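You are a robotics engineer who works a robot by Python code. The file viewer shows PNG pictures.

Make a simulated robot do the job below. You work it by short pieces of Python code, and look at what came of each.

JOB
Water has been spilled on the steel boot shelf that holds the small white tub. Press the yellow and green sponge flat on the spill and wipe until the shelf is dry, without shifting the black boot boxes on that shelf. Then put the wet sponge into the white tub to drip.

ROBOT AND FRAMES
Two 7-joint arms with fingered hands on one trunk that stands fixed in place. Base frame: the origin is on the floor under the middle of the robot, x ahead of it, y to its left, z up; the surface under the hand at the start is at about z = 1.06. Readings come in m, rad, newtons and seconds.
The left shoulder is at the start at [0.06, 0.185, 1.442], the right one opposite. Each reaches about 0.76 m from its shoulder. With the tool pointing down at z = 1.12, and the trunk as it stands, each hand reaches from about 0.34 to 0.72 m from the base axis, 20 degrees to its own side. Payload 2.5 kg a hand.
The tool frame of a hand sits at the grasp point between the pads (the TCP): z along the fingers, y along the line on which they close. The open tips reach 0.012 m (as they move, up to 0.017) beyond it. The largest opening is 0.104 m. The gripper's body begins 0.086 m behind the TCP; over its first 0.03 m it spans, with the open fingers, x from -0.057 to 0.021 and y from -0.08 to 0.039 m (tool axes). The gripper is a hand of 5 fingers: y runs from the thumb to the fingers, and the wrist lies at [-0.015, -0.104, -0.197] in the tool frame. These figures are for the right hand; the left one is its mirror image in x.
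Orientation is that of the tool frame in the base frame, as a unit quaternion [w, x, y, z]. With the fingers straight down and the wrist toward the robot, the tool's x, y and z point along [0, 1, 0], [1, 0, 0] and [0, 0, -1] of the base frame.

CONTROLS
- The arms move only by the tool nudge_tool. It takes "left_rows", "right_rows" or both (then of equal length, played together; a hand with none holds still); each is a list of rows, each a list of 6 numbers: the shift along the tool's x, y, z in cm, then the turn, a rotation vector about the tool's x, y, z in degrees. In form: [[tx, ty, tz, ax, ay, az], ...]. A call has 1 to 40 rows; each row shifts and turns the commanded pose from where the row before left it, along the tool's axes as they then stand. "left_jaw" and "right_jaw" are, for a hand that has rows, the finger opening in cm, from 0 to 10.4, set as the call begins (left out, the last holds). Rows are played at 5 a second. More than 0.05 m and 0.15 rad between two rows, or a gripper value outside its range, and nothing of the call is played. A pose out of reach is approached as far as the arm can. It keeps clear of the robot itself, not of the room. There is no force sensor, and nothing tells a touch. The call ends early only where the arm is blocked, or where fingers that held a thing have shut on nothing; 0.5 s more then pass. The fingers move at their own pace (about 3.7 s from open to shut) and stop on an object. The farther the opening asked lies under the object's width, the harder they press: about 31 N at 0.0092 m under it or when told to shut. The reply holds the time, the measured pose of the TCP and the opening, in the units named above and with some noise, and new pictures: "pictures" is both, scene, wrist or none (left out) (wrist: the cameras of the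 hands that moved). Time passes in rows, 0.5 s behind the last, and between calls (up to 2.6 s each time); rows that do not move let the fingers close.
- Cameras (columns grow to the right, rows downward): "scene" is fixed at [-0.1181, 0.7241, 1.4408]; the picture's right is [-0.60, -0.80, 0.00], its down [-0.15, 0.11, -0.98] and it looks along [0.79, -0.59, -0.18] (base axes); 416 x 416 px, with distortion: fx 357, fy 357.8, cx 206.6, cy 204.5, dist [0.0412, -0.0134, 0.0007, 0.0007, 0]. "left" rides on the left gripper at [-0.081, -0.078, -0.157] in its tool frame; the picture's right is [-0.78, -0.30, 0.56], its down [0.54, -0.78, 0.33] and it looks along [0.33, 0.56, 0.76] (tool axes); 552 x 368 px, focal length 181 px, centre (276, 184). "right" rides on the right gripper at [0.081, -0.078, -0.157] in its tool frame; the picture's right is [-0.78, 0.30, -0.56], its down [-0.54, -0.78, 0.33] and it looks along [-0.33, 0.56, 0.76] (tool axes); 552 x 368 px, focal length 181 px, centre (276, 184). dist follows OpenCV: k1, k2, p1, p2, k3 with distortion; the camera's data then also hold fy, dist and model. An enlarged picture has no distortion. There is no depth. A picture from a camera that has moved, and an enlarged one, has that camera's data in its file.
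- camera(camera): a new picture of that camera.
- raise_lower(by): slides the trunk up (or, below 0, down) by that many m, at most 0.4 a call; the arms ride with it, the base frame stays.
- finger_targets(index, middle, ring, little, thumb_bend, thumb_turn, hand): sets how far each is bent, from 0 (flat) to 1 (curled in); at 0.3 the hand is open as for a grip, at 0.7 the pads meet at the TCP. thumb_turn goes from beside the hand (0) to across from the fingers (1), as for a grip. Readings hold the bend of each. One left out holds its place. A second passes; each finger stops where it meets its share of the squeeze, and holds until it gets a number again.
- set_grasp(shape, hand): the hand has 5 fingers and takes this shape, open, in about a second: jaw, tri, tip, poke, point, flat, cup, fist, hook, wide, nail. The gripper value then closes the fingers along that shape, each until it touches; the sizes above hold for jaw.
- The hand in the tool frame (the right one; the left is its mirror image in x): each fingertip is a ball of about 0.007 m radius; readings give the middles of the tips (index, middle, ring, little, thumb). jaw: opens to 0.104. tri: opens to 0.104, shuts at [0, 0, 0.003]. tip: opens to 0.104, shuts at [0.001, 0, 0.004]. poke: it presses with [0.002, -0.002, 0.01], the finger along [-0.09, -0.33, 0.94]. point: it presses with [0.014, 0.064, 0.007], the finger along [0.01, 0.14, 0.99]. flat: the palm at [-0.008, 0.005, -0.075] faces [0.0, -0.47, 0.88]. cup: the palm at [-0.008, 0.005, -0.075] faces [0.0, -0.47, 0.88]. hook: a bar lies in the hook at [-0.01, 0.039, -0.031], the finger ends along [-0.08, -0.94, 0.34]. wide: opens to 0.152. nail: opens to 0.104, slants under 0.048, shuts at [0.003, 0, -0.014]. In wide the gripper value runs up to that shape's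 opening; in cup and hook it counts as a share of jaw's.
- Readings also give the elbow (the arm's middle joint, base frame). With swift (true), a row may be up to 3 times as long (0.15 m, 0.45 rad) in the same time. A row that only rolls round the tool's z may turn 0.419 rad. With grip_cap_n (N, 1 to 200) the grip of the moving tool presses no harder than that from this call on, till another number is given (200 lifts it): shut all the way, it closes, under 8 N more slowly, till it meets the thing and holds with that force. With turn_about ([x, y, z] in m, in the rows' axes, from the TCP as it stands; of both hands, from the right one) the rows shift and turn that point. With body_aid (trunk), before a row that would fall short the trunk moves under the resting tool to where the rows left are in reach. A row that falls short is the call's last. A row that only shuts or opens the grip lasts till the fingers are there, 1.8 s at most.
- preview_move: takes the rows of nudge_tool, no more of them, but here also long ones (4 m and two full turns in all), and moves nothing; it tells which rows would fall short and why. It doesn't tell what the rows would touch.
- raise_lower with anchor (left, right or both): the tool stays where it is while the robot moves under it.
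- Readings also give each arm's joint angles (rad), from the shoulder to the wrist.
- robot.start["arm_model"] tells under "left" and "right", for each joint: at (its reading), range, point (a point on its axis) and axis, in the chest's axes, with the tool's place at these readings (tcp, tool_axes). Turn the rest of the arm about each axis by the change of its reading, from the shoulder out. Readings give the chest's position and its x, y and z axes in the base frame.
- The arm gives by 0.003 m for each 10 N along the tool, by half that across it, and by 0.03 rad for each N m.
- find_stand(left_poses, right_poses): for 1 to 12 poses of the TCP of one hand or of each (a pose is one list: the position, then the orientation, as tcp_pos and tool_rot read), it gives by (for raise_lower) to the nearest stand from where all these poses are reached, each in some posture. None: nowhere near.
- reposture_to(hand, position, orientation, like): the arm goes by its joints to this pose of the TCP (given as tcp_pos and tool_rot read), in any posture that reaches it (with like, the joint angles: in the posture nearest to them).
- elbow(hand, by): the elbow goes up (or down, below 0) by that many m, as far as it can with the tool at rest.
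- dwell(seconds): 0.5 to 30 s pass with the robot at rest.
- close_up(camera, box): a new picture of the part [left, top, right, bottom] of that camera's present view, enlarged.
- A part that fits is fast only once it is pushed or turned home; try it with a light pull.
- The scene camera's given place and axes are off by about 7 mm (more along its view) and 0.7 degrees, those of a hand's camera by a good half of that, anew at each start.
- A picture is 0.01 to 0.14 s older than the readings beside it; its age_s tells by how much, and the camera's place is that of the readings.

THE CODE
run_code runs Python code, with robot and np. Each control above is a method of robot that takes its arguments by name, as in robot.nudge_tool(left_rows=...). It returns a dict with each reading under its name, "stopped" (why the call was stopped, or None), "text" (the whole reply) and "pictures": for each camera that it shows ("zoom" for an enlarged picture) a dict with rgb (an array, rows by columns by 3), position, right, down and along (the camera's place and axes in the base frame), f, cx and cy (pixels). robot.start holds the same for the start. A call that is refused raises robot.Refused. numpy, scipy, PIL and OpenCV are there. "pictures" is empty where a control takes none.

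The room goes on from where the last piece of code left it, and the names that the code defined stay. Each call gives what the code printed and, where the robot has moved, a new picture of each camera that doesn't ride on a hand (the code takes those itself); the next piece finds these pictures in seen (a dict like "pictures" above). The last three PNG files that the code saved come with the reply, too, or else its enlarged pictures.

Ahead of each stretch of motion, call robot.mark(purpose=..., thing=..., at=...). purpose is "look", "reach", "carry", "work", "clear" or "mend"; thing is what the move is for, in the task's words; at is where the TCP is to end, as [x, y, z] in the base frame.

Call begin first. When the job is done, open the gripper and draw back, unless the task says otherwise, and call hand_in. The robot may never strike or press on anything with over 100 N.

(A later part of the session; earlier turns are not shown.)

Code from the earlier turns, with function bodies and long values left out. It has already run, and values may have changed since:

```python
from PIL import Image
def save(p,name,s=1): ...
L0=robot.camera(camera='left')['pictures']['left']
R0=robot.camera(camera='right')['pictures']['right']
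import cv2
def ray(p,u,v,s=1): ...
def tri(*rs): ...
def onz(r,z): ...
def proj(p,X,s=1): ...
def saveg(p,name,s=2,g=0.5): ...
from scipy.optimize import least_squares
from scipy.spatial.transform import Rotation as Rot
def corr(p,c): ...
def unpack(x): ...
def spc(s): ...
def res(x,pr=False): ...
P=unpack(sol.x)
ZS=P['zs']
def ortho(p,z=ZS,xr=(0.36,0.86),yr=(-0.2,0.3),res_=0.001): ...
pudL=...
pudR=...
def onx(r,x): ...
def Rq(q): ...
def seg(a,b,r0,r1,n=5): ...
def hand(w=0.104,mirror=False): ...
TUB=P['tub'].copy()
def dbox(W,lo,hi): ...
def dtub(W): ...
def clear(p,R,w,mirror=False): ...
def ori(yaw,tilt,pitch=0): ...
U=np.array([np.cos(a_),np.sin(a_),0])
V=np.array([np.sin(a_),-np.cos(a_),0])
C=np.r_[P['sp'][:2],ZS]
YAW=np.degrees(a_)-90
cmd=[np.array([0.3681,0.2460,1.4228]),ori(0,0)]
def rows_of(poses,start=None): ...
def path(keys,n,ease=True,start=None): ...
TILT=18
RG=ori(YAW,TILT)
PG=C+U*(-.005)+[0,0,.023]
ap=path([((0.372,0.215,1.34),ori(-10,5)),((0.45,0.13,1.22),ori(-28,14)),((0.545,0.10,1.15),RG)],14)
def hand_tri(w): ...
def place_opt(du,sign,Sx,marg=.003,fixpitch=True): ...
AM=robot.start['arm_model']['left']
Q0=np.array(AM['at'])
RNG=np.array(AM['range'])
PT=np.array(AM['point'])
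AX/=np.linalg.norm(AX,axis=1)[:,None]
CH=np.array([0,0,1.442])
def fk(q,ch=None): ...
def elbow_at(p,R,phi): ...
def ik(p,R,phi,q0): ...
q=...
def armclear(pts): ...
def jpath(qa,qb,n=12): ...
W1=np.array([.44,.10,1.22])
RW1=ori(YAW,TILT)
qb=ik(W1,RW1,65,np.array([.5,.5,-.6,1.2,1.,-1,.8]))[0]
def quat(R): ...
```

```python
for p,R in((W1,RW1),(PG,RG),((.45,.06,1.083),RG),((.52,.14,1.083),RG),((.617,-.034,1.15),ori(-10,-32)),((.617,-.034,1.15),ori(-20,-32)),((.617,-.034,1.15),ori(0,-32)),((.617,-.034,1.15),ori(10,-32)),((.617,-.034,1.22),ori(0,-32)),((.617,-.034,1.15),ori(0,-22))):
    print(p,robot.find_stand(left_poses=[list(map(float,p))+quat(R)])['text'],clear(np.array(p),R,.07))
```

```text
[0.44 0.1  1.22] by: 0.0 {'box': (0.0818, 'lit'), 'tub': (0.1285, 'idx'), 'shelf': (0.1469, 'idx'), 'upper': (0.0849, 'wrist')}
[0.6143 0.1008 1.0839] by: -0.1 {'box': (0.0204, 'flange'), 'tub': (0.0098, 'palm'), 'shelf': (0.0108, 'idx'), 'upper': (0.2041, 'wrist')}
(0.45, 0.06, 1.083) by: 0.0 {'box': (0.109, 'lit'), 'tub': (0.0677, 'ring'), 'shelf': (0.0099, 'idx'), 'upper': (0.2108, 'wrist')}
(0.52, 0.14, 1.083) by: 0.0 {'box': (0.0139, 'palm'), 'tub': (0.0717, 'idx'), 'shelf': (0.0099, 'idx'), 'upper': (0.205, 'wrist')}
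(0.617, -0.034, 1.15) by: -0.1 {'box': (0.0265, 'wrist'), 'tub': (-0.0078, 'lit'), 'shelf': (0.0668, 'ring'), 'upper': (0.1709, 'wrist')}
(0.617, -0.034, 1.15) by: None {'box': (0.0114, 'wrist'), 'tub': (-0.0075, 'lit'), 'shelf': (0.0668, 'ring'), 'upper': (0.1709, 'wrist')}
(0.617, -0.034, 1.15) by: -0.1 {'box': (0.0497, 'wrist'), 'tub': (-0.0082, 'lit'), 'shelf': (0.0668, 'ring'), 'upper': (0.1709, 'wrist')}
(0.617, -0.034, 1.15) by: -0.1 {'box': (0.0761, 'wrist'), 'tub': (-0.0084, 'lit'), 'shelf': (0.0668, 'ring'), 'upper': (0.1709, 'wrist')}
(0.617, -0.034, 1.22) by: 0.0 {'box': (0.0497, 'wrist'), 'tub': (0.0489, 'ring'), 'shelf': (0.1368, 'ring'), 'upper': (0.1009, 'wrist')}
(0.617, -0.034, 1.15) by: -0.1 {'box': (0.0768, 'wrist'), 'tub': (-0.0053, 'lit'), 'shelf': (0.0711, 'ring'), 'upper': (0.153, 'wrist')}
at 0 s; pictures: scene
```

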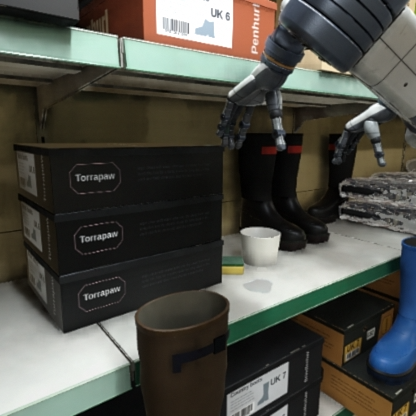

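```python
CH=np.array([0,0,1.442-.05])
W1=np.array([.45,.10,1.20])
qb=ik(W1,RW1,65,qb)[0]
mins=[min([v[0] for v in clear(*fk(Q0+(qb-Q0)*t)[:2],.104).values()]+list(armclear(fk(Q0+(qb-Q0)*t)[2]).values())) for t in np.linspace(0,1,21)]
print(qb,mins);assert min(mins)>.025
robot.mark(purpose='reach',thing='yellow and green sponge',at=[float(v) for v in PG])
r=robot.raise_lower(by=-0.05);print(r['stopped'],r['left_tcp_pos'])
r=robot.set_grasp(shape='tri',hand='left');print(r['stopped'],r['left_fingertips'],r['left_bend'])
r=robot.reposture_to(hand='left',position=[float(v) for v in W1],orientation=quat(RW1),like=[float(v) for v in qb]);print(r['text'])
L1=robot.camera(camera='left')['pictures']['left'];save(L1,'l1.png',2)
```

```text
[ 1.0574  0.7281 -0.9831  2.1616  0.7797 -1.5442  0.4137] [0.0492, 0.0508, 0.0534, 0.0576, 0.0631, 0.0682, 0.0695, 0.0684, 0.0685, 0.0696, 0.0718, 0.0684, 0.0624, 0.0565, 0.0504, 0.0451, 0.0408, 0.0371, 0.0386, 0.0541, 0.064]
None [0.3684, 0.2471, 1.3733]
None [[-0.0089, 0.0577, 0.004], [0.0082, 0.0595, 0.0038], [0.0246, -0.0076, -0.0498], [0.0366, -0.0088, -0.0551], [0.0002, -0.0587, 0.0018]] [0.31, 0.3, 0.92, 0.92, 0.3, 0.97]
time: 5.4
left_tcp_pos: [0.4504, 0.1003, 1.2006]
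left_tool_rot: [-0.069, 0.885, 0.438, 0.141]
left_width: 0.1019
left_shape: tri
left_bend: [0.31, 0.3, 0.95, 0.96, 0.3, 0.97]
left_fingertips: [[-0.0089, 0.0577, 0.004], [0.0082, 0.0595, 0.0038], [0.024, -0.0083, -0.0554], [0.0354, -0.008, -0.0617], [-0.0003, -0.0599, 0.0018]]
left_joint angles: [1.044, 0.716, -0.963, 2.161, 0.773, -1.559, 0.4]
left_elbow: [0.2523, 0.3513, 1.2933]
right_tcp_pos: [0.3697, -0.1037, 1.3259]
right_tool_rot: [-0.001, 0.707, 0.707, 0.0]
right_width: 0.1037
right_shape: jaw
right_bend: [0.3, 0.3, 0.3, 0.3, 0.3, 0.97]
right_fingertips: [[0.0059, 0.0586, 0.0029], [-0.0113, 0.0592, 0.0043], [-0.028, 0.0593, -0.0008], [-0.0434, 0.0573, -0.0187], [-0.0001, -0.0588, 0.0024]]
right_joint angles: [1.724, 0.787, -1.121, 2.304, -1.773, 1.859, -1.73]
right_elbow: [0.2594, -0.3625, 1.4326]
trunk travel left (down, up): [-0.787, 0.153]
chest position: [0.0002, 0.0001, 1.3927]
chest axes: [[1.0, 0.0, 0.0001], [0.0, 1.0, -0.0001], [-0.0001, 0.0001, 1.0]]
at 5 s; pictures: scene, l1.png
```

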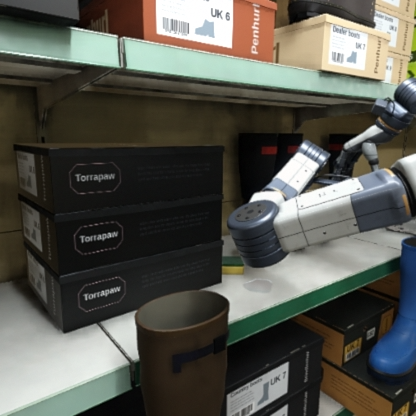

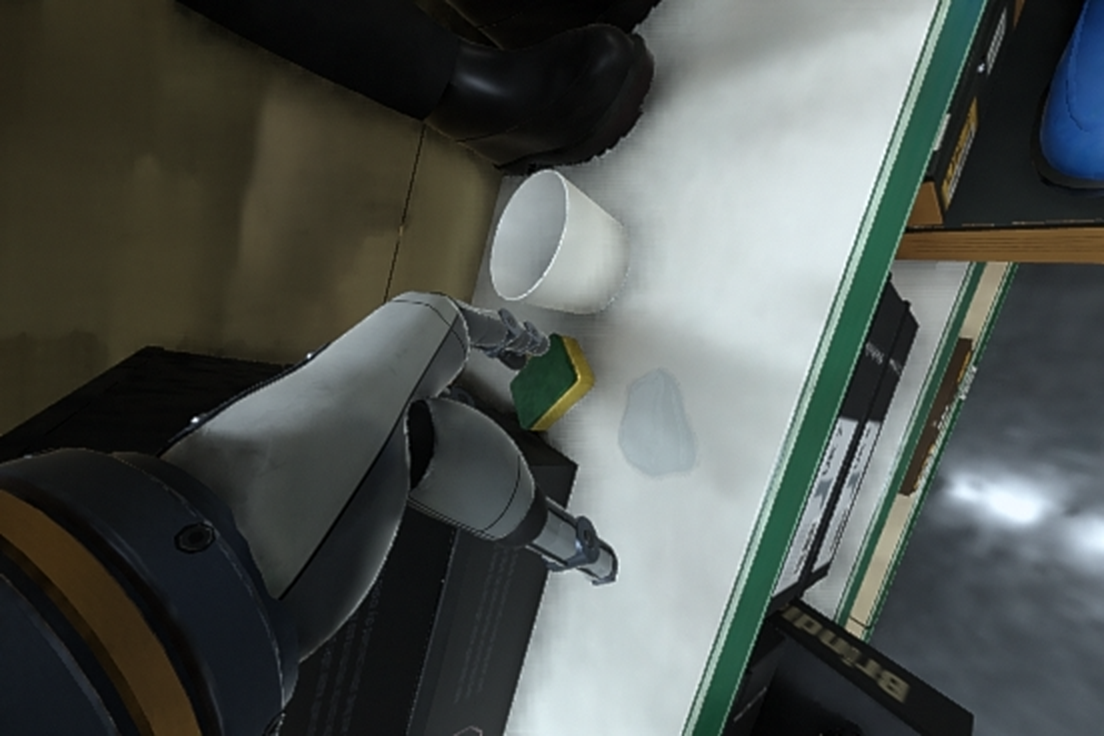

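```python
def camcorr(p,p0,c):
    # carry a base-frame correction found at p0 over to picture p of the same hand camera
    A=np.array([p[k] for k in('right','down','along')]).T@np.array([p0[k] for k in('right','down','along')])
    return corr(p,np.r_[A@c[:3],A@c[3:]])
def overlay(p,name,s=2,extra=None,g=.7,sponge=True):
    a=cv2.resize(((np.asarray(p['rgb'])/255.)**g*255).astype(np.uint8),None,fx=s,fy=s,interpolation=cv2.INTER_CUBIC)
    def pl_(X,c,cl=True):cv2.polylines(a,[np.round(proj(p,np.array(X),s)*8).astype(np.int32)],cl,c,1,cv2.LINE_AA,3)
    if sponge:
        c=np.array(list(spc(P['sp']).values()));pl_(c,(255,0,0));c[:,2]=ZS;pl_(c,(255,0,255))
    th=np.linspace(0,2*np.pi,60);pl_(np.c_[TUB[0]+TUB[3]*np.cos(th),TUB[1]+TUB[3]*np.sin(th),TUB[2]+0*th],(255,0,0))
    pl_([np.r_[P['b0'],ZS],P['b1']],(255,255,0),False);pl_(pudL,(0,0,255))
    for X in extra or []:pl_(X,(0,255,255))
    Image.fromarray(a).save(name)
ZL3=robot.close_up(camera='left',box=[220,80,370,250])['pictures']['zoom'];overlay(camcorr(ZL3,L0,P['cl']),'a.png',2.5)
R1=robot.camera(camera='right')['pictures']['right'];overlay(camcorr(R1,R0,P['cr']),'b.png')
ZS3=robot.close_up(camera='scene',box=[200,100,410,310])['pictures']['zoom'];overlay(corr(ZS3,P['cs']),'c.png',2.5)
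```

```text
at 5 s; pictures: a.png, b.png, c.png
```

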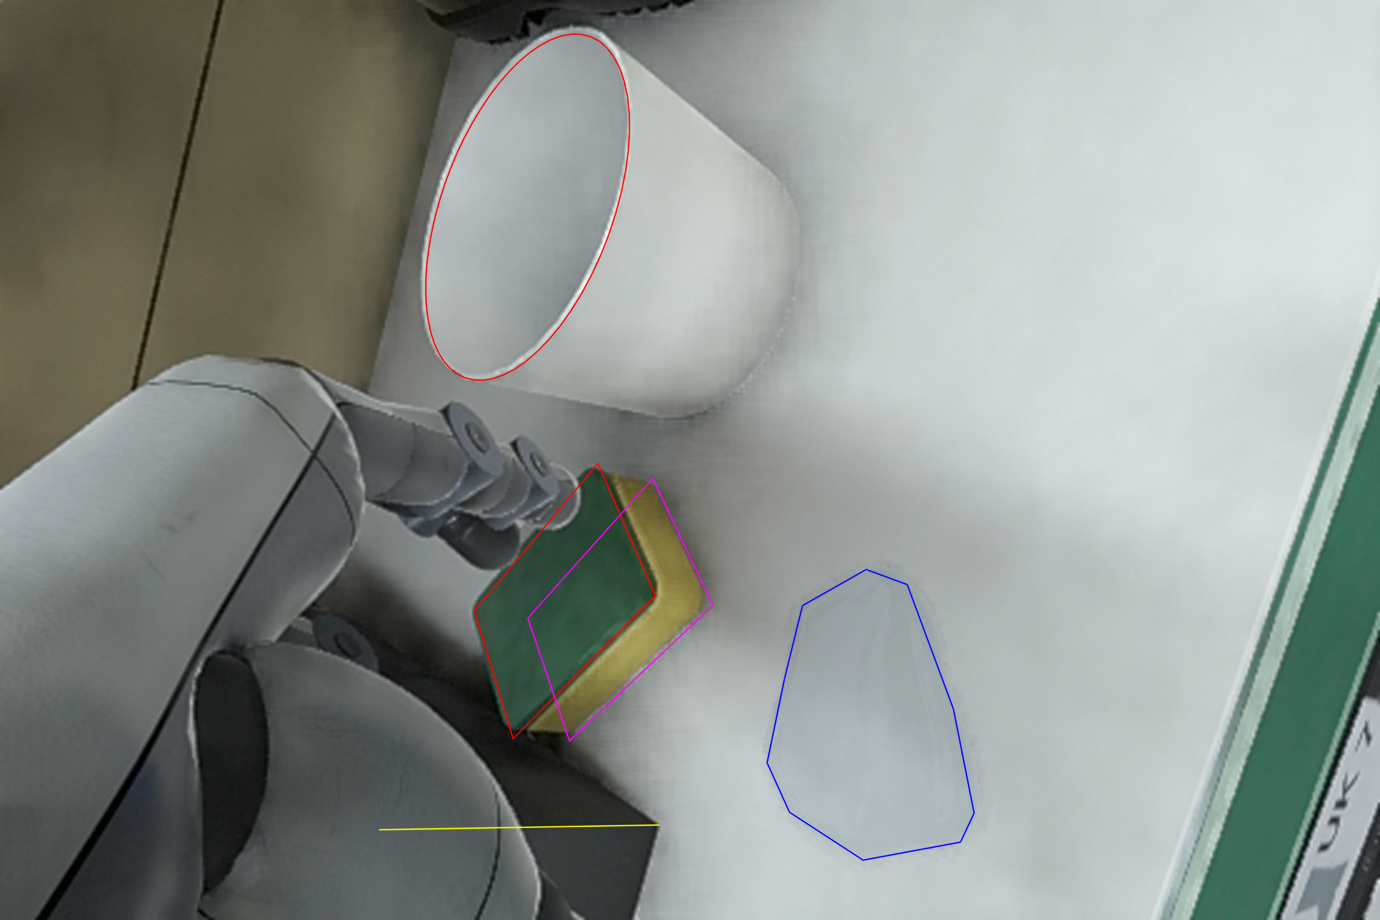

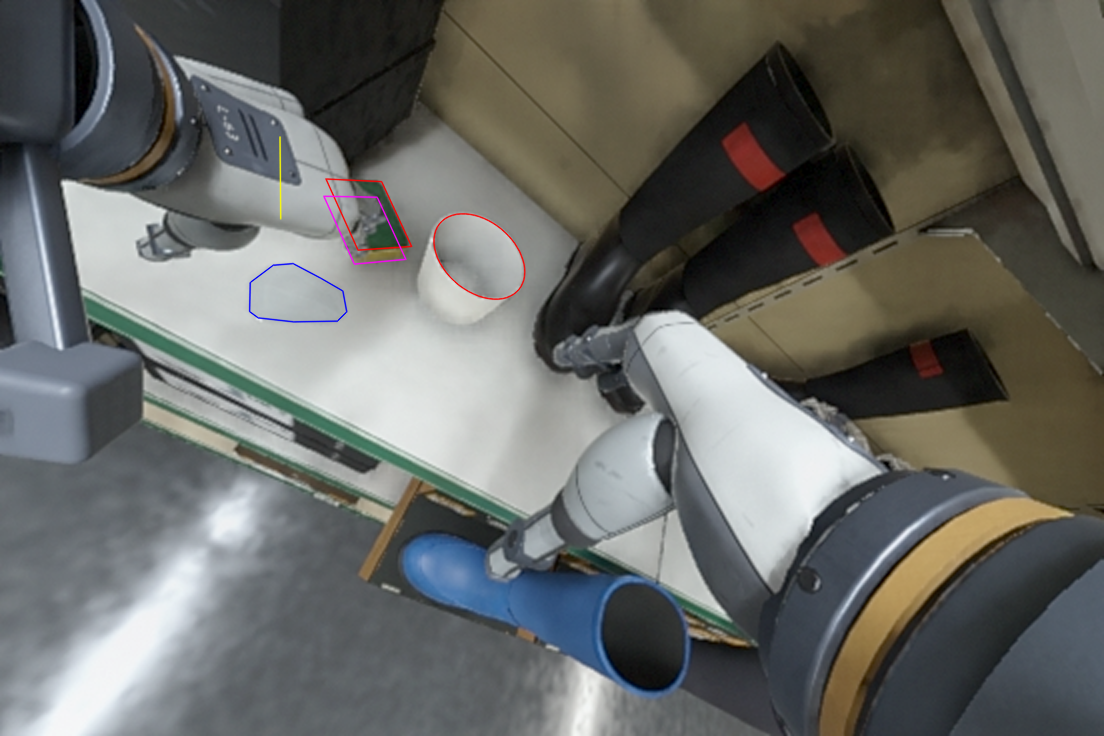

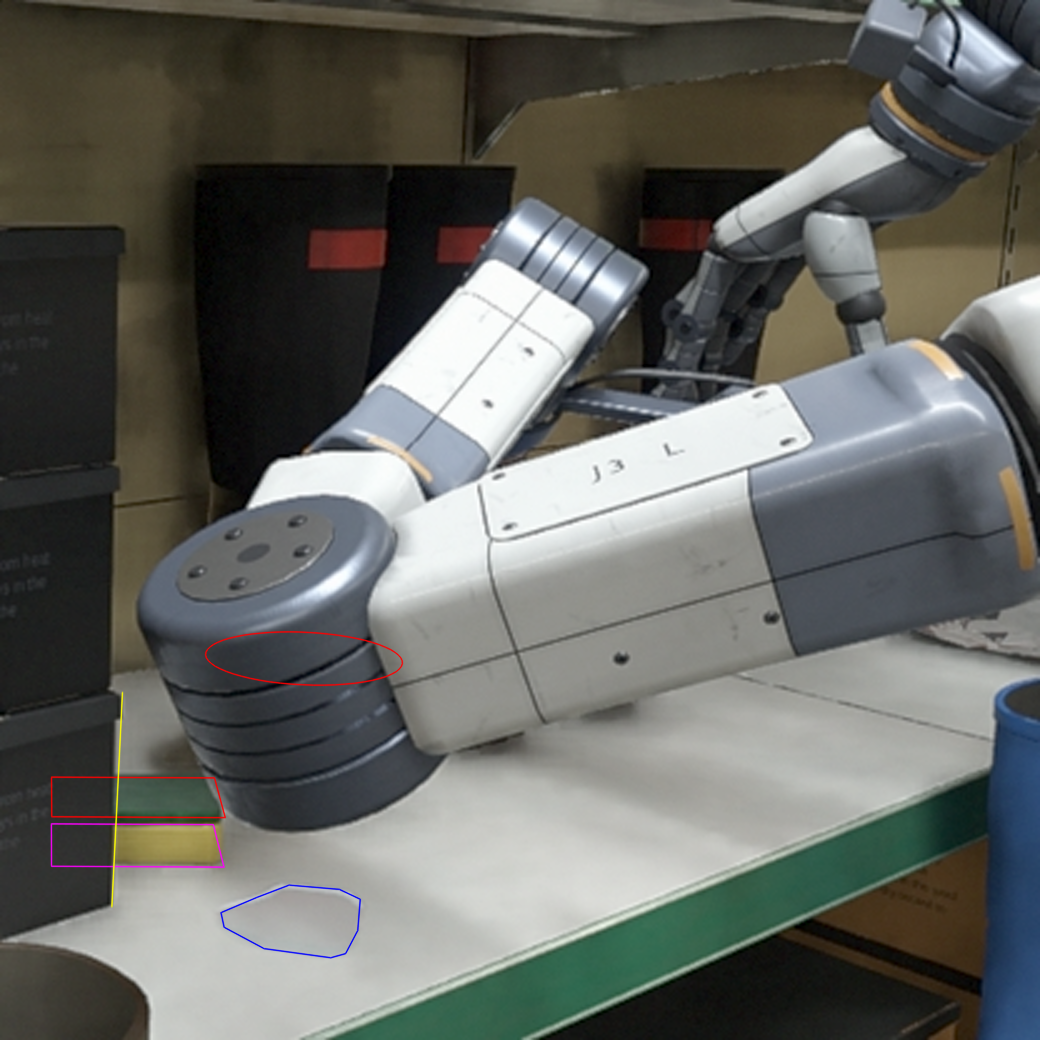

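```python
cmd[:]=[W1.copy(),RW1.copy()]
def show(r):
    print({k:r[k] for k in('stopped','time','left_tcp_pos','left_tool_rot','left_width','left_joint angles','left_elbow','chest position')});print('tips',r['left_fingertips'])
    print('err pos',np.array(r['left_tcp_pos'])-cmd[0],'err rot(base)',Rot.from_matrix(Rq(r['left_tool_rot'])@cmd[1].T).as_rotvec(degrees=True))
def go(poses,**kw):
    rows=rows_of(poses);t=robot.preview_move(left_rows=rows)['text']
    assert 'fall short' not in t,t
    r=robot.nudge_tool(left_rows=rows,**kw);cmd[:]=[np.array(poses[-1][0]),poses[-1][1]];show(r);return r
PG=C+U*(-.004)+[0,0,.023]
ps=path([((.545,.103,1.16),RG),(PG+[-.002,0,.032],RG)],9)
for p,R in ps:print(p,clear(p,R,.09))
r=go(ps,left_jaw=8.4)
ZL4=robot.close_up(camera='left',box=[200,90,400,320])['pictures']['zoom']
tips=np.array(r['left_tcp_pos'])+np.array(r['left_fingertips'])@Rq(r['left_tool_rot']).T
print(np.c_[(tips-C)@U,(tips-C)@V,tips[:,2]-ZS])
overlay(camcorr(ZL4,L0,P['cl']),'a.png',2.5,extra=[[t,np.r_[t[:2],ZS]] for t in tips[[0,1,4]]])
ZR4=robot.close_up(camera='right',box=[90,20,280,180])['pictures']['zoom'];overlay(camcorr(ZR4,R0,P['cr']),'b.png')
```

```text
[0.4588 0.1005 1.1972] {'box': (0.0707, 'lit'), 'tub': (0.0959, 'idx'), 'shelf': (0.1241, 'idx'), 'upper': (0.0982, 'wrist')}
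[0.4726 0.1012 1.1924] {'box': (0.0649, 'lit'), 'tub': (0.0846, 'idx'), 'shelf': (0.1193, 'idx'), 'upper': (0.0991, 'wrist')}
[0.4937 0.102  1.1841] {'box': (0.0595, 'palm'), 'tub': (0.068, 'idx'), 'shelf': (0.111, 'idx'), 'upper': (0.1043, 'wrist')}
[0.5208 0.1028 1.1721] {'box': (0.0472, 'palm'), 'tub': (0.0489, 'idx'), 'shelf': (0.099, 'idx'), 'upper': (0.1159, 'wrist')}
[0.5495 0.103  1.1576] {'box': (0.0347, 'palm'), 'tub': (0.0316, 'idx'), 'shelf': (0.0845, 'idx'), 'upper': (0.1304, 'wrist')}
[0.575  0.1028 1.1426] {'box': (0.0255, 'palm'), 'tub': (0.0192, 'idx'), 'shelf': (0.0695, 'idx'), 'upper': (0.1454, 'wrist')}
[0.5938 0.1023 1.13  ] {'box': (0.0245, 'flange'), 'tub': (0.0127, 'idx'), 'shelf': (0.0569, 'idx'), 'upper': (0.158, 'wrist')}
[0.6056 0.1019 1.1215] {'box': (0.0216, 'flange'), 'tub': (0.0116, 'idx'), 'shelf': (0.0484, 'idx'), 'upper': (0.1666, 'wrist')}
[0.6129 0.1016 1.1159] {'box': (0.0201, 'flange'), 'tub': (0.0126, 'idx'), 'shelf': (0.0428, 'idx'), 'upper': (0.1721, 'wrist')}
{'stopped': None, 'time': 7.7, 'left_tcp_pos': [0.612, 0.103, 1.1149], 'left_tool_rot': [-0.07, 0.885, 0.439, 0.139], 'left_width': 0.0858, 'left_joint angles': [1.079, 0.408, -1.026, 1.25, 0.733, -1.072, -0.026], 'left_elbow': [0.2914, 0.2793, 1.2797], 'chest position': [0.0003, 0.0, 1.3927]}
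tips [[-0.009, 0.0488, 0.0039], [0.0083, 0.05, 0.0033], [0.0247, -0.007, -0.0553], [0.0363, -0.0084, -0.0614], [-0.001, -0.0499, 0.0026]]
err pos [-0.0009  0.0014 -0.001 ] err rot(base) [-0.0113  0.1422  0.0081]
[[-0.012   0.0456  0.0474]
 [ 0.0043  0.0468  0.0533]
 [ 0.0018 -0.0101  0.1142]
 [ 0.011  -0.0115  0.1236]
 [-0.0048 -0.0531  0.0513]]
at 8 s; pictures: scene, a.png, b.png
```

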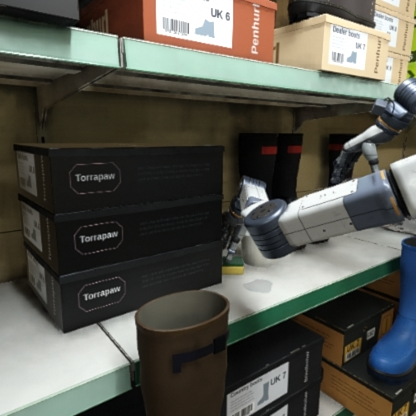

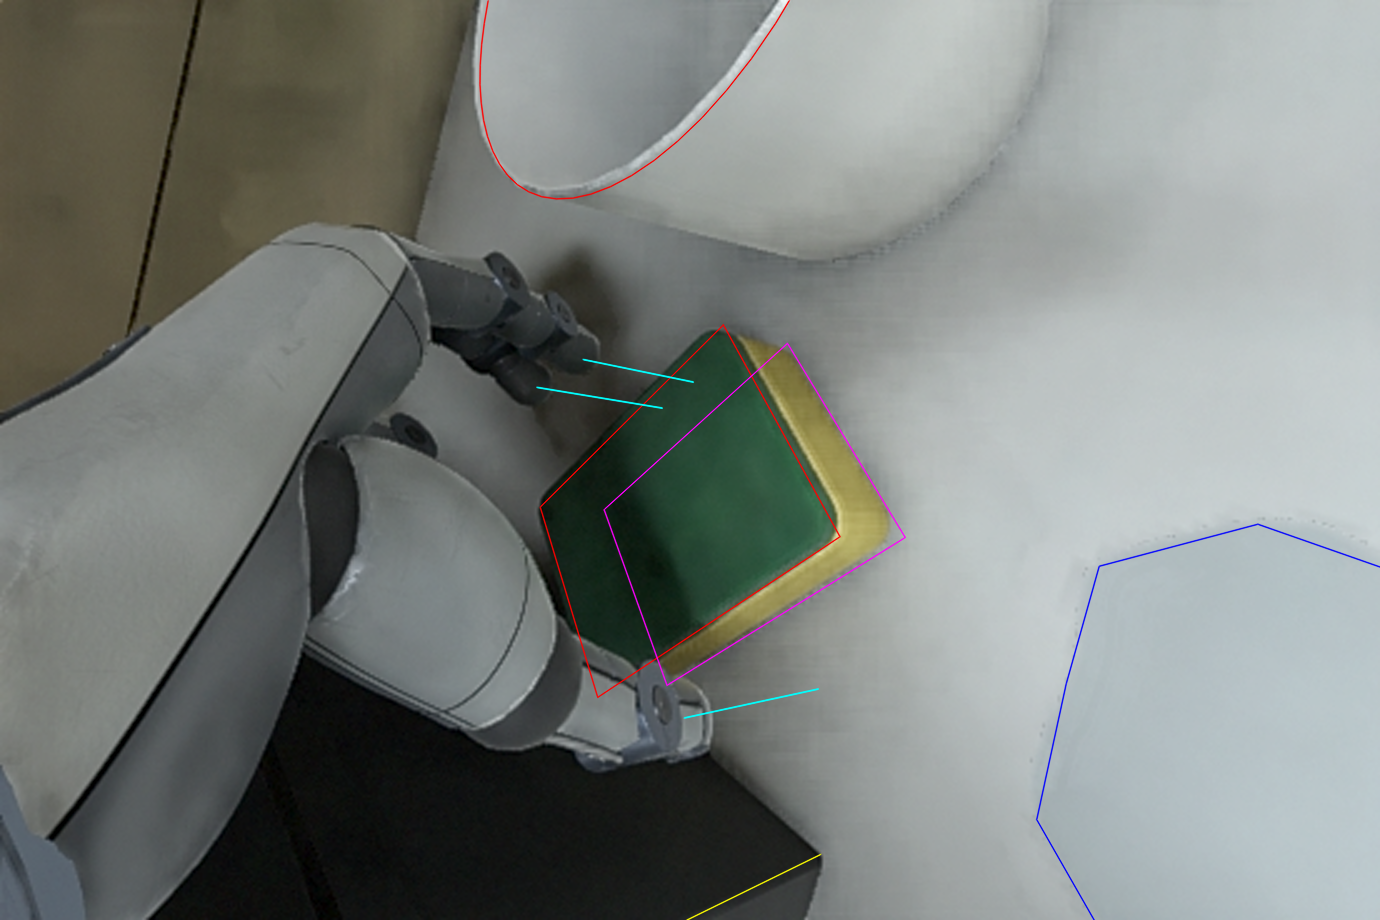

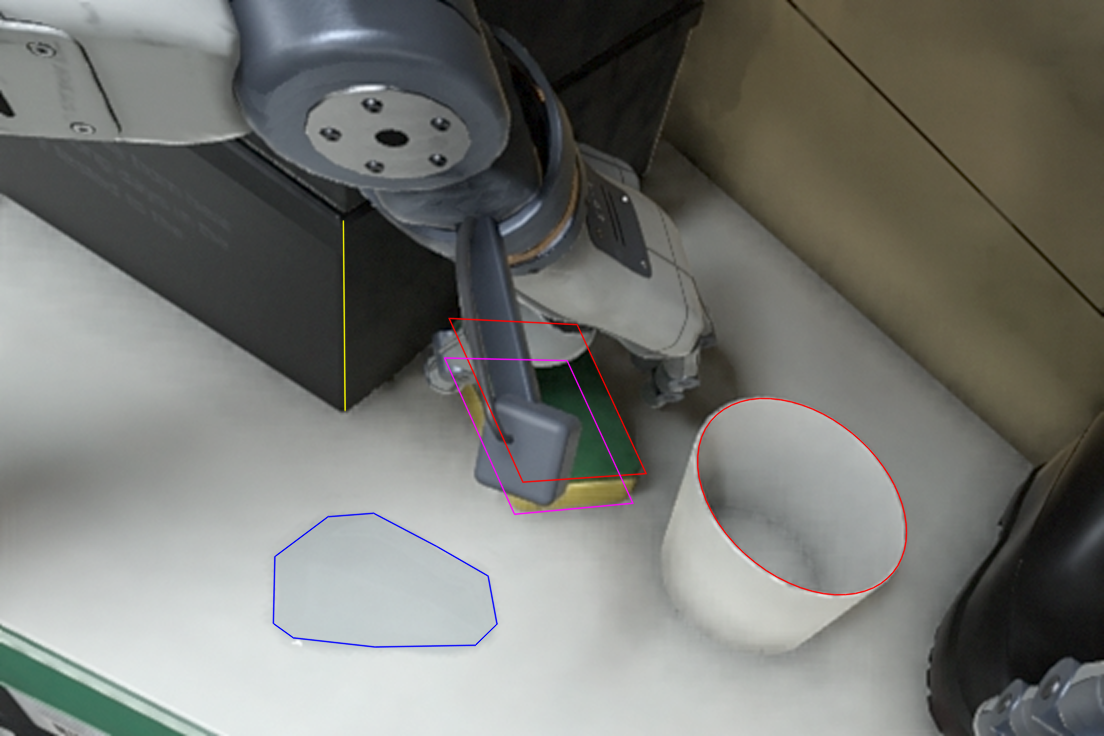

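```python
PG=C+U*(-.004)+V*.002+[0,0,.021]
ps=path([(PG,RG)],4)
r=go(ps)
r=go([(PG,RG)],left_jaw=0,grip_cap_n=16)
def look(r,n='a.png',box=[200,90,400,320],sponge=True,extra=[]):
    Z=robot.close_up(camera='left',box=box)['pictures']['zoom']
    tips=np.array(r['left_tcp_pos'])+np.array(r['left_fingertips'])@Rq(r['left_tool_rot']).T
    print('tip h',tips[:,2]-ZS)
    Z=camcorr(Z,L0,P['cl']);overlay(Z,n,2.5,sponge=sponge,extra=extra);return Z
ZL5=look(r)
ZS5=robot.close_up(camera='scene',box=[200,210,310,320])['pictures']['zoom'];overlay(corr(ZS5,P['cs']),'c.png',2)
```

```text
{'stopped': None, 'time': 8.9, 'left_tcp_pos': [0.6173, 0.101, 1.0809], 'left_tool_rot': [-0.07, 0.885, 0.439, 0.139], 'left_width': 0.0858, 'left_joint angles': [1.03, 0.377, -1.038, 1.169, 0.7, -0.983, -0.04], 'left_elbow': [0.2844, 0.2658, 1.2665], 'chest position': [0.0003, 0.0, 1.3927]}
tips [[-0.009, 0.0488, 0.0039], [0.0083, 0.05, 0.0033], [0.0247, -0.007, -0.0553], [0.0363, -0.0084, -0.0614], [-0.001, -0.0499, 0.0026]]
err pos [ 0.0008  0.0006 -0.001 ] err rot(base) [-0.0113  0.1422  0.0081]
{'stopped': None, 'time': 12.8, 'left_tcp_pos': [0.6166, 0.1013, 1.0822], 'left_tool_rot': [-0.07, 0.885, 0.439, 0.139], 'left_width': 0.0191, 'left_joint angles': [1.031, 0.377, -1.038, 1.171, 0.7, -0.984, -0.038], 'left_elbow': [0.286, 0.2682, 1.2656], 'chest position': [0.0002, 0.0, 1.3927]}
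tips [[-0.0078, 0.0052, 0.0032], [0.0119, 0.003, 0.0025], [0.0256, -0.0068, -0.0606], [0.0355, -0.0068, -0.0663], [-0.0009, -0.0326, 0.0026]]
err pos [0.0001 0.0009 0.0003] err rot(base) [-0.0113  0.1422  0.0081]
tip h [0.0159 0.0226 0.0869 0.0953 0.0186]
at 13 s; pictures: scene, a.png, c.png
```

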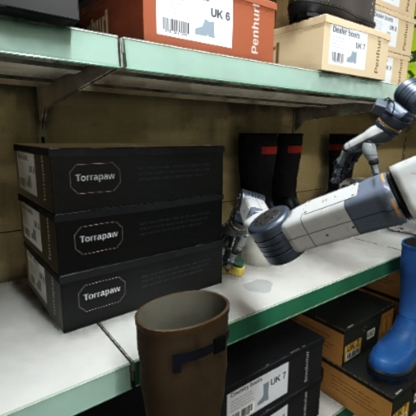

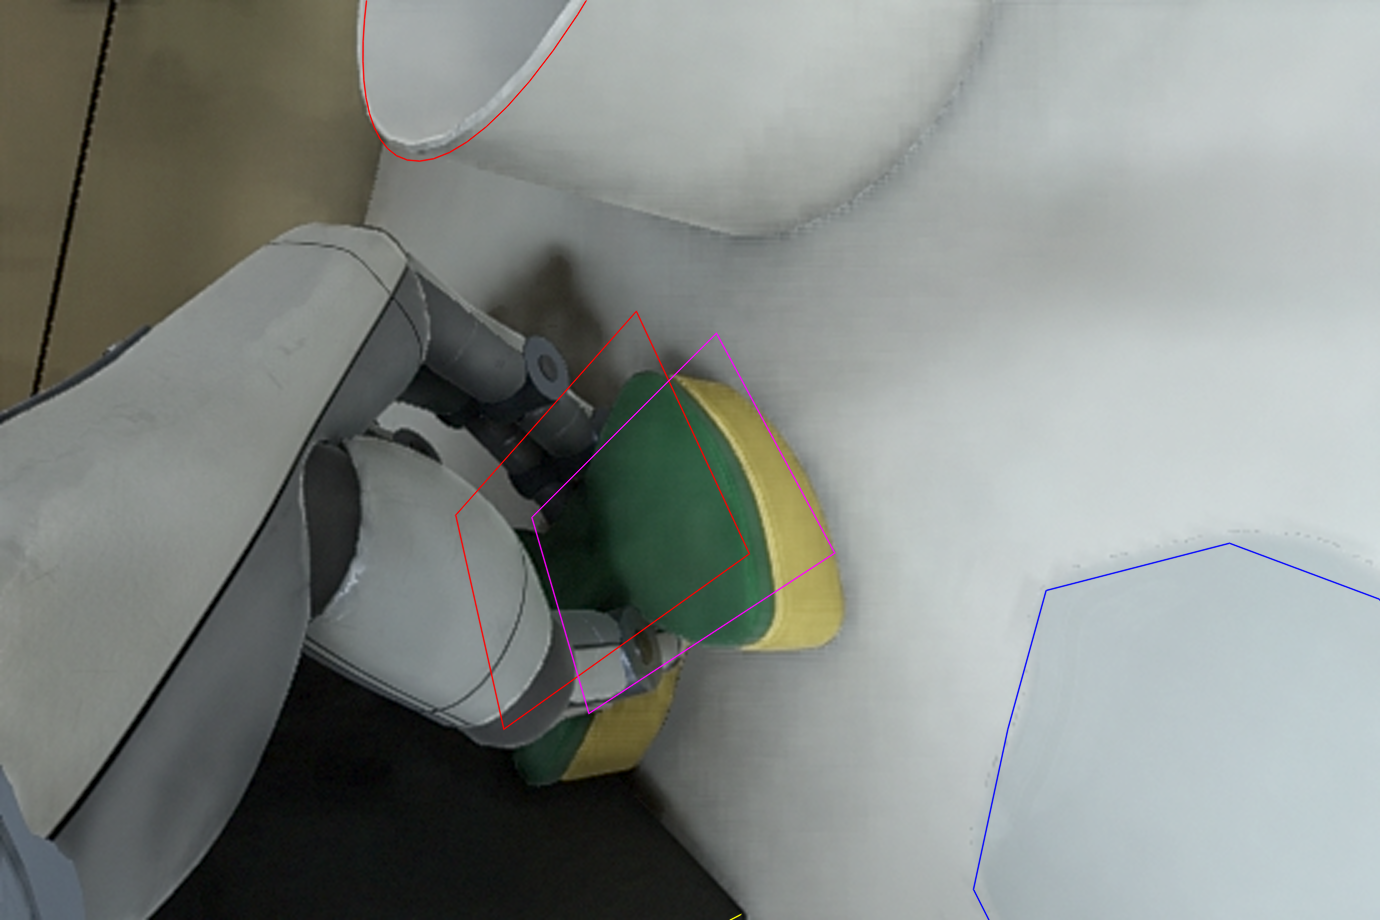

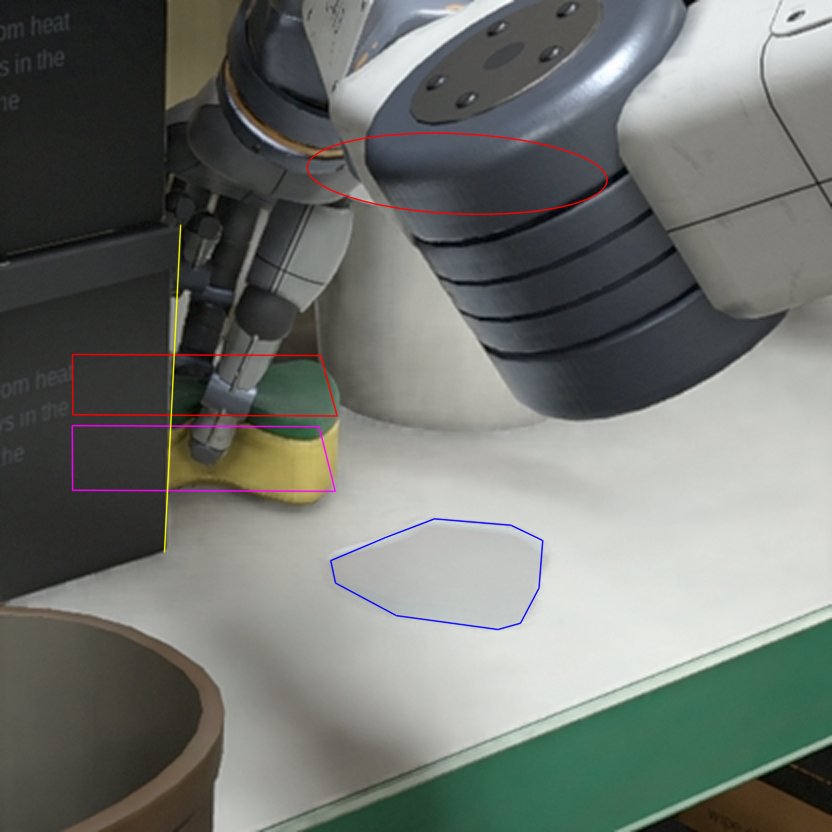

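```python
r=go([(PG,RG)],left_jaw=4.6)
ZL5=look(r)
ZS5=robot.close_up(camera='scene',box=[200,210,310,320])['pictures']['zoom'];overlay(corr(ZS5,P['cs']),'c.png',2)
```

```text
{'stopped': None, 'time': 14.8, 'left_tcp_pos': [0.6165, 0.1012, 1.081], 'left_tool_rot': [-0.07, 0.885, 0.439, 0.139], 'left_width': 0.0475, 'left_joint angles': [1.03, 0.377, -1.038, 1.171, 0.7, -0.983, -0.038], 'left_elbow': [0.286, 0.2682, 1.2656], 'chest position': [0.0003, 0.0, 1.3927]}
tips [[-0.008, 0.0327, 0.0044], [0.0089, 0.0329, 0.0027], [0.0249, -0.0073, -0.0582], [0.0358, -0.0088, -0.0644], [-0.0008, -0.0255, 0.0017]]
err pos [-0.      0.0008 -0.0009] err rot(base) [-0.0113  0.1422  0.0081]
tip h [0.0134 0.0202 0.0832 0.0924 0.0183]
at 15 s; pictures: scene, a.png, c.png
```

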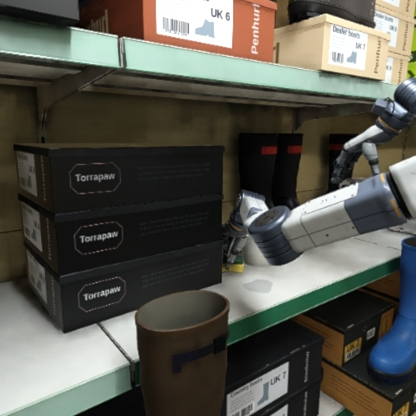

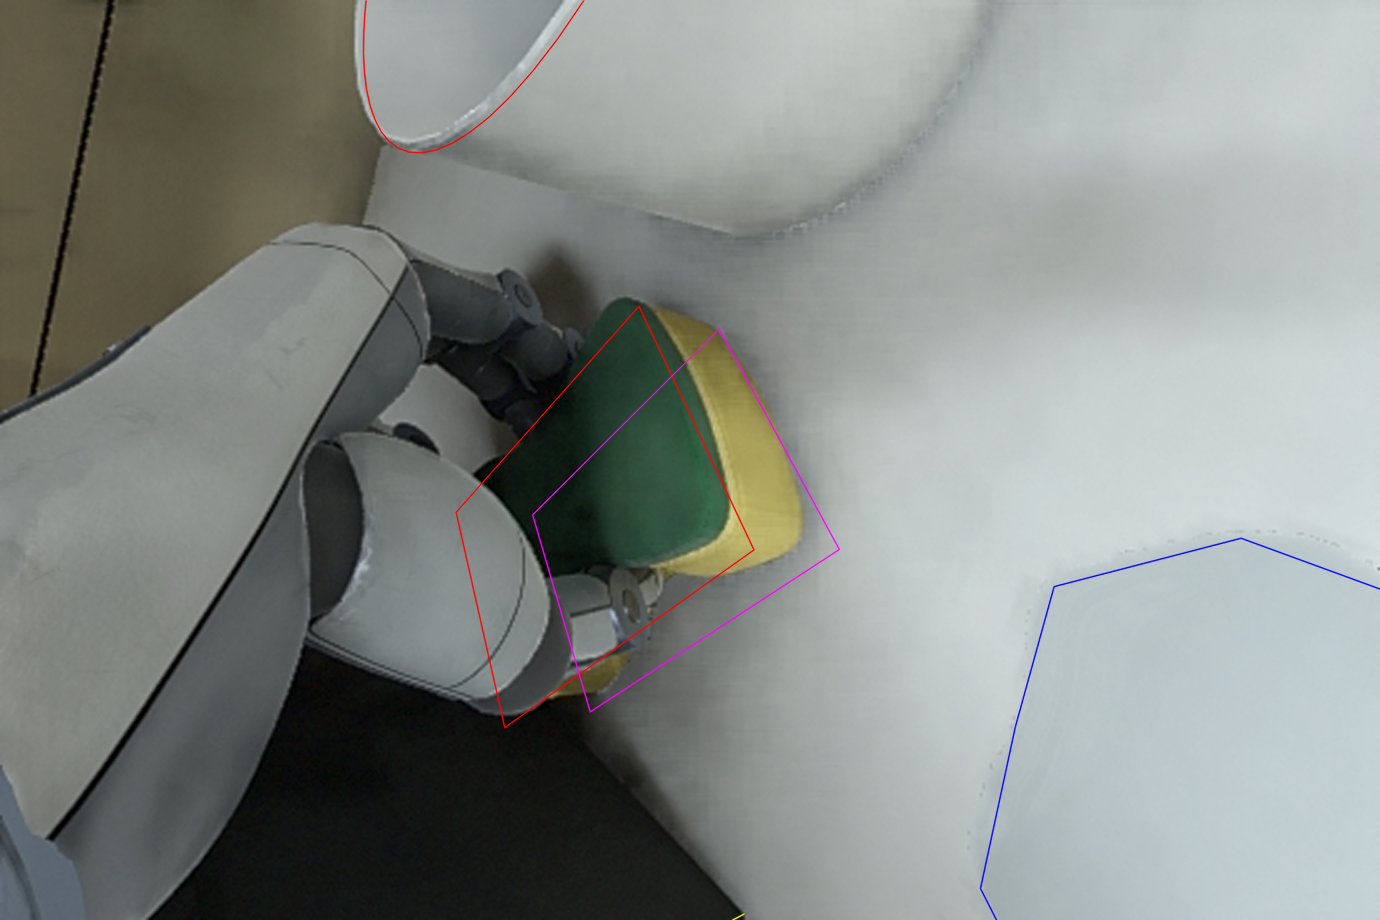

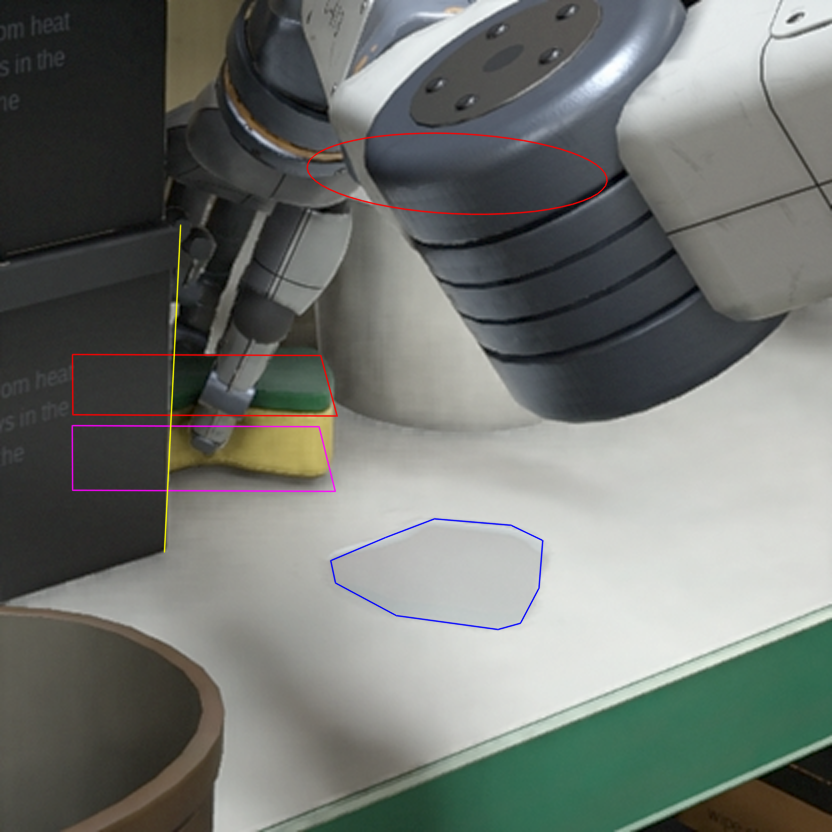

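```python
PC=np.array([.490,.102,ZS]);OFF=-(.004*U+.0037*V)
al=np.vstack([pudL,pudR])-PC;print((al@U).min(),(al@U).max(),(al@V).min(),(al@V).max())
def wp(u,v,h):return PC+OFF+u*U+v*V+[0,0,.021+h]
def clear(p,R,w,mirror=False):
    S,N=hand_tri(w);S[:,2]-=np.where(N=='curl',0,.005*np.clip(1+S[:,2]/.07,0,1));W=p+S[:,:3]@R.T;o={}
    Sr,_=hand(.104,True);Wr=np.array([.3697,-.1037,1.3259])+Sr[:,:3]@ori(0,0).T
    dr=(np.linalg.norm(W[:,None]-Wr[None],axis=2)-Sr[:,3]).min(1)
    for k,d in(('box',dbox(W,(.555,.168,1),(.86,.57,1.413))),('tub',dtub(W)),('shelf',dbox(W,(.395,-2,1),(.9,2,ZS))),('upper',dbox(W,(.393,-2,1.525),(.9,2,1.8))),('rhand',dr)):
        d=d-S[:,3];i=d.argmin();o[k]=(round(float(d[i]),4),str(N[i]))
    return o
ps=path([(PG+[-.008,0,.018],RG),(PG+[-.07,0,.032],RG),(wp(0,-.03,.02)+[.008,0,0],RG),(wp(0,-.032,-.004),RG)],13)
for p,R in ps:print(p,clear(p,R,.047))
robot.mark(purpose='carry',thing='yellow and green sponge',at=[float(v) for v in ps[-1][0]])
r=go(ps)
ZL6=look(r,sponge=False)
ZR6=robot.close_up(camera='right',box=[60,60,250,220])['pictures']['zoom'];overlay(camcorr(ZR6,R0,P['cr']),'b.png',sponge=False,g=1)
ZS6=robot.close_up(camera='scene',box=[200,210,310,320])['pictures']['zoom'];overlay(corr(ZS6,P['cs']),'c.png',2,sponge=False,g=1)
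```

```text
-0.037713676303850155 0.03903625683760792 -0.046413448813878294 0.04287567789238236
[0.6146 0.1004 1.0887] {'box': (0.0207, 'flange'), 'tub': (0.0094, 'palm'), 'shelf': (0.0156, 'idx'), 'upper': (0.1993, 'wrist'), 'rhand': (0.1609, 'cam')}
[0.6112 0.1004 1.0966] {'box': (0.0216, 'flange'), 'tub': (0.0112, 'idx'), 'shelf': (0.0235, 'idx'), 'upper': (0.1914, 'wrist'), 'rhand': (0.1555, 'cam')}
[0.6047 0.1004 1.1023] {'box': (0.0233, 'flange'), 'tub': (0.0117, 'idx'), 'shelf': (0.0292, 'idx'), 'upper': (0.1858, 'wrist'), 'rhand': (0.1509, 'cam')}
[0.5914 0.1004 1.1074] {'box': (0.0271, 'palm'), 'tub': (0.0128, 'idx'), 'shelf': (0.0343, 'idx'), 'upper': (0.1806, 'wrist'), 'rhand': (0.1458, 'cam')}
[0.5703 0.1004 1.112 ] {'box': (0.0289, 'palm'), 'tub': (0.0168, 'idx'), 'shelf': (0.0389, 'idx'), 'upper': (0.176, 'wrist'), 'rhand': (0.1417, 'cam')}
[0.5464 0.1004 1.1139] {'box': (0.0331, 'curl'), 'tub': (0.0257, 'idx'), 'shelf': (0.0408, 'idx'), 'upper': (0.1741, 'wrist'), 'rhand': (0.1419, 'cam')}
[0.5217 0.1039 1.1129] {'box': (0.0381, 'curl'), 'tub': (0.0426, 'idx'), 'shelf': (0.0398, 'idx'), 'upper': (0.1751, 'wrist'), 'rhand': (0.15, 'cam')}
[0.4973 0.1108 1.11  ] {'box': (0.0416, 'curl'), 'tub': (0.0645, 'idx'), 'shelf': (0.0369, 'idx'), 'upper': (0.1781, 'wrist'), 'rhand': (0.1634, 'cam')}
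[0.479  0.1167 1.106 ] {'box': (0.0493, 'curl'), 'tub': (0.0807, 'mid'), 'shelf': (0.0329, 'idx'), 'upper': (0.1833, 'wrist'), 'rhand': (0.1665, 'cam')}
[0.4687 0.1192 1.1019] {'box': (0.0561, 'curl'), 'tub': (0.0898, 'mid'), 'shelf': (0.0288, 'idx'), 'upper': (0.1888, 'wrist'), 'rhand': (0.1693, 'cam')}
[0.4636 0.12   1.0939] {'box': (0.0602, 'curl'), 'tub': (0.0947, 'mid'), 'shelf': (0.0208, 'idx'), 'upper': (0.1975, 'wrist'), 'rhand': (0.1735, 'cam')}
[0.4608 0.1203 1.085 ] {'box': (0.0624, 'curl'), 'tub': (0.098, 'mid'), 'shelf': (0.0119, 'idx'), 'upper': (0.2067, 'wrist'), 'rhand': (0.1784, 'cam')}
[0.4592 0.1204 1.0779] {'box': (0.0638, 'curl'), 'tub': (0.1, 'mid'), 'shelf': (0.0048, 'idx'), 'upper': (0.214, 'wrist'), 'rhand': (0.1825, 'cam')}
{'stopped': None, 'time': 18.1, 'left_tcp_pos': [0.4595, 0.1208, 1.0785], 'left_tool_rot': [-0.068, 0.885, 0.439, 0.142], 'left_width': 0.0436, 'left_joint angles': [0.74, 0.782, -1.051, 2.025, 0.496, -1.204, 0.361], 'left_elbow': [0.203, 0.3642, 1.2471], 'chest position': [0.0001, 0.0, 1.393]}
tips [[-0.0086, 0.0303, 0.0041], [0.0083, 0.0306, 0.0035], [0.0249, -0.0066, -0.0568], [0.0361, -0.0089, -0.0638], [0.001, -0.0289, 0.0047]]
err pos [0.0003 0.0004 0.0006] err rot(base) [-0.0631 -0.2624 -0.0479]
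tip h [0.0112 0.017  0.0793 0.0894 0.0133]
at 18 s; pictures: scene, a.png, b.png, c.png
```

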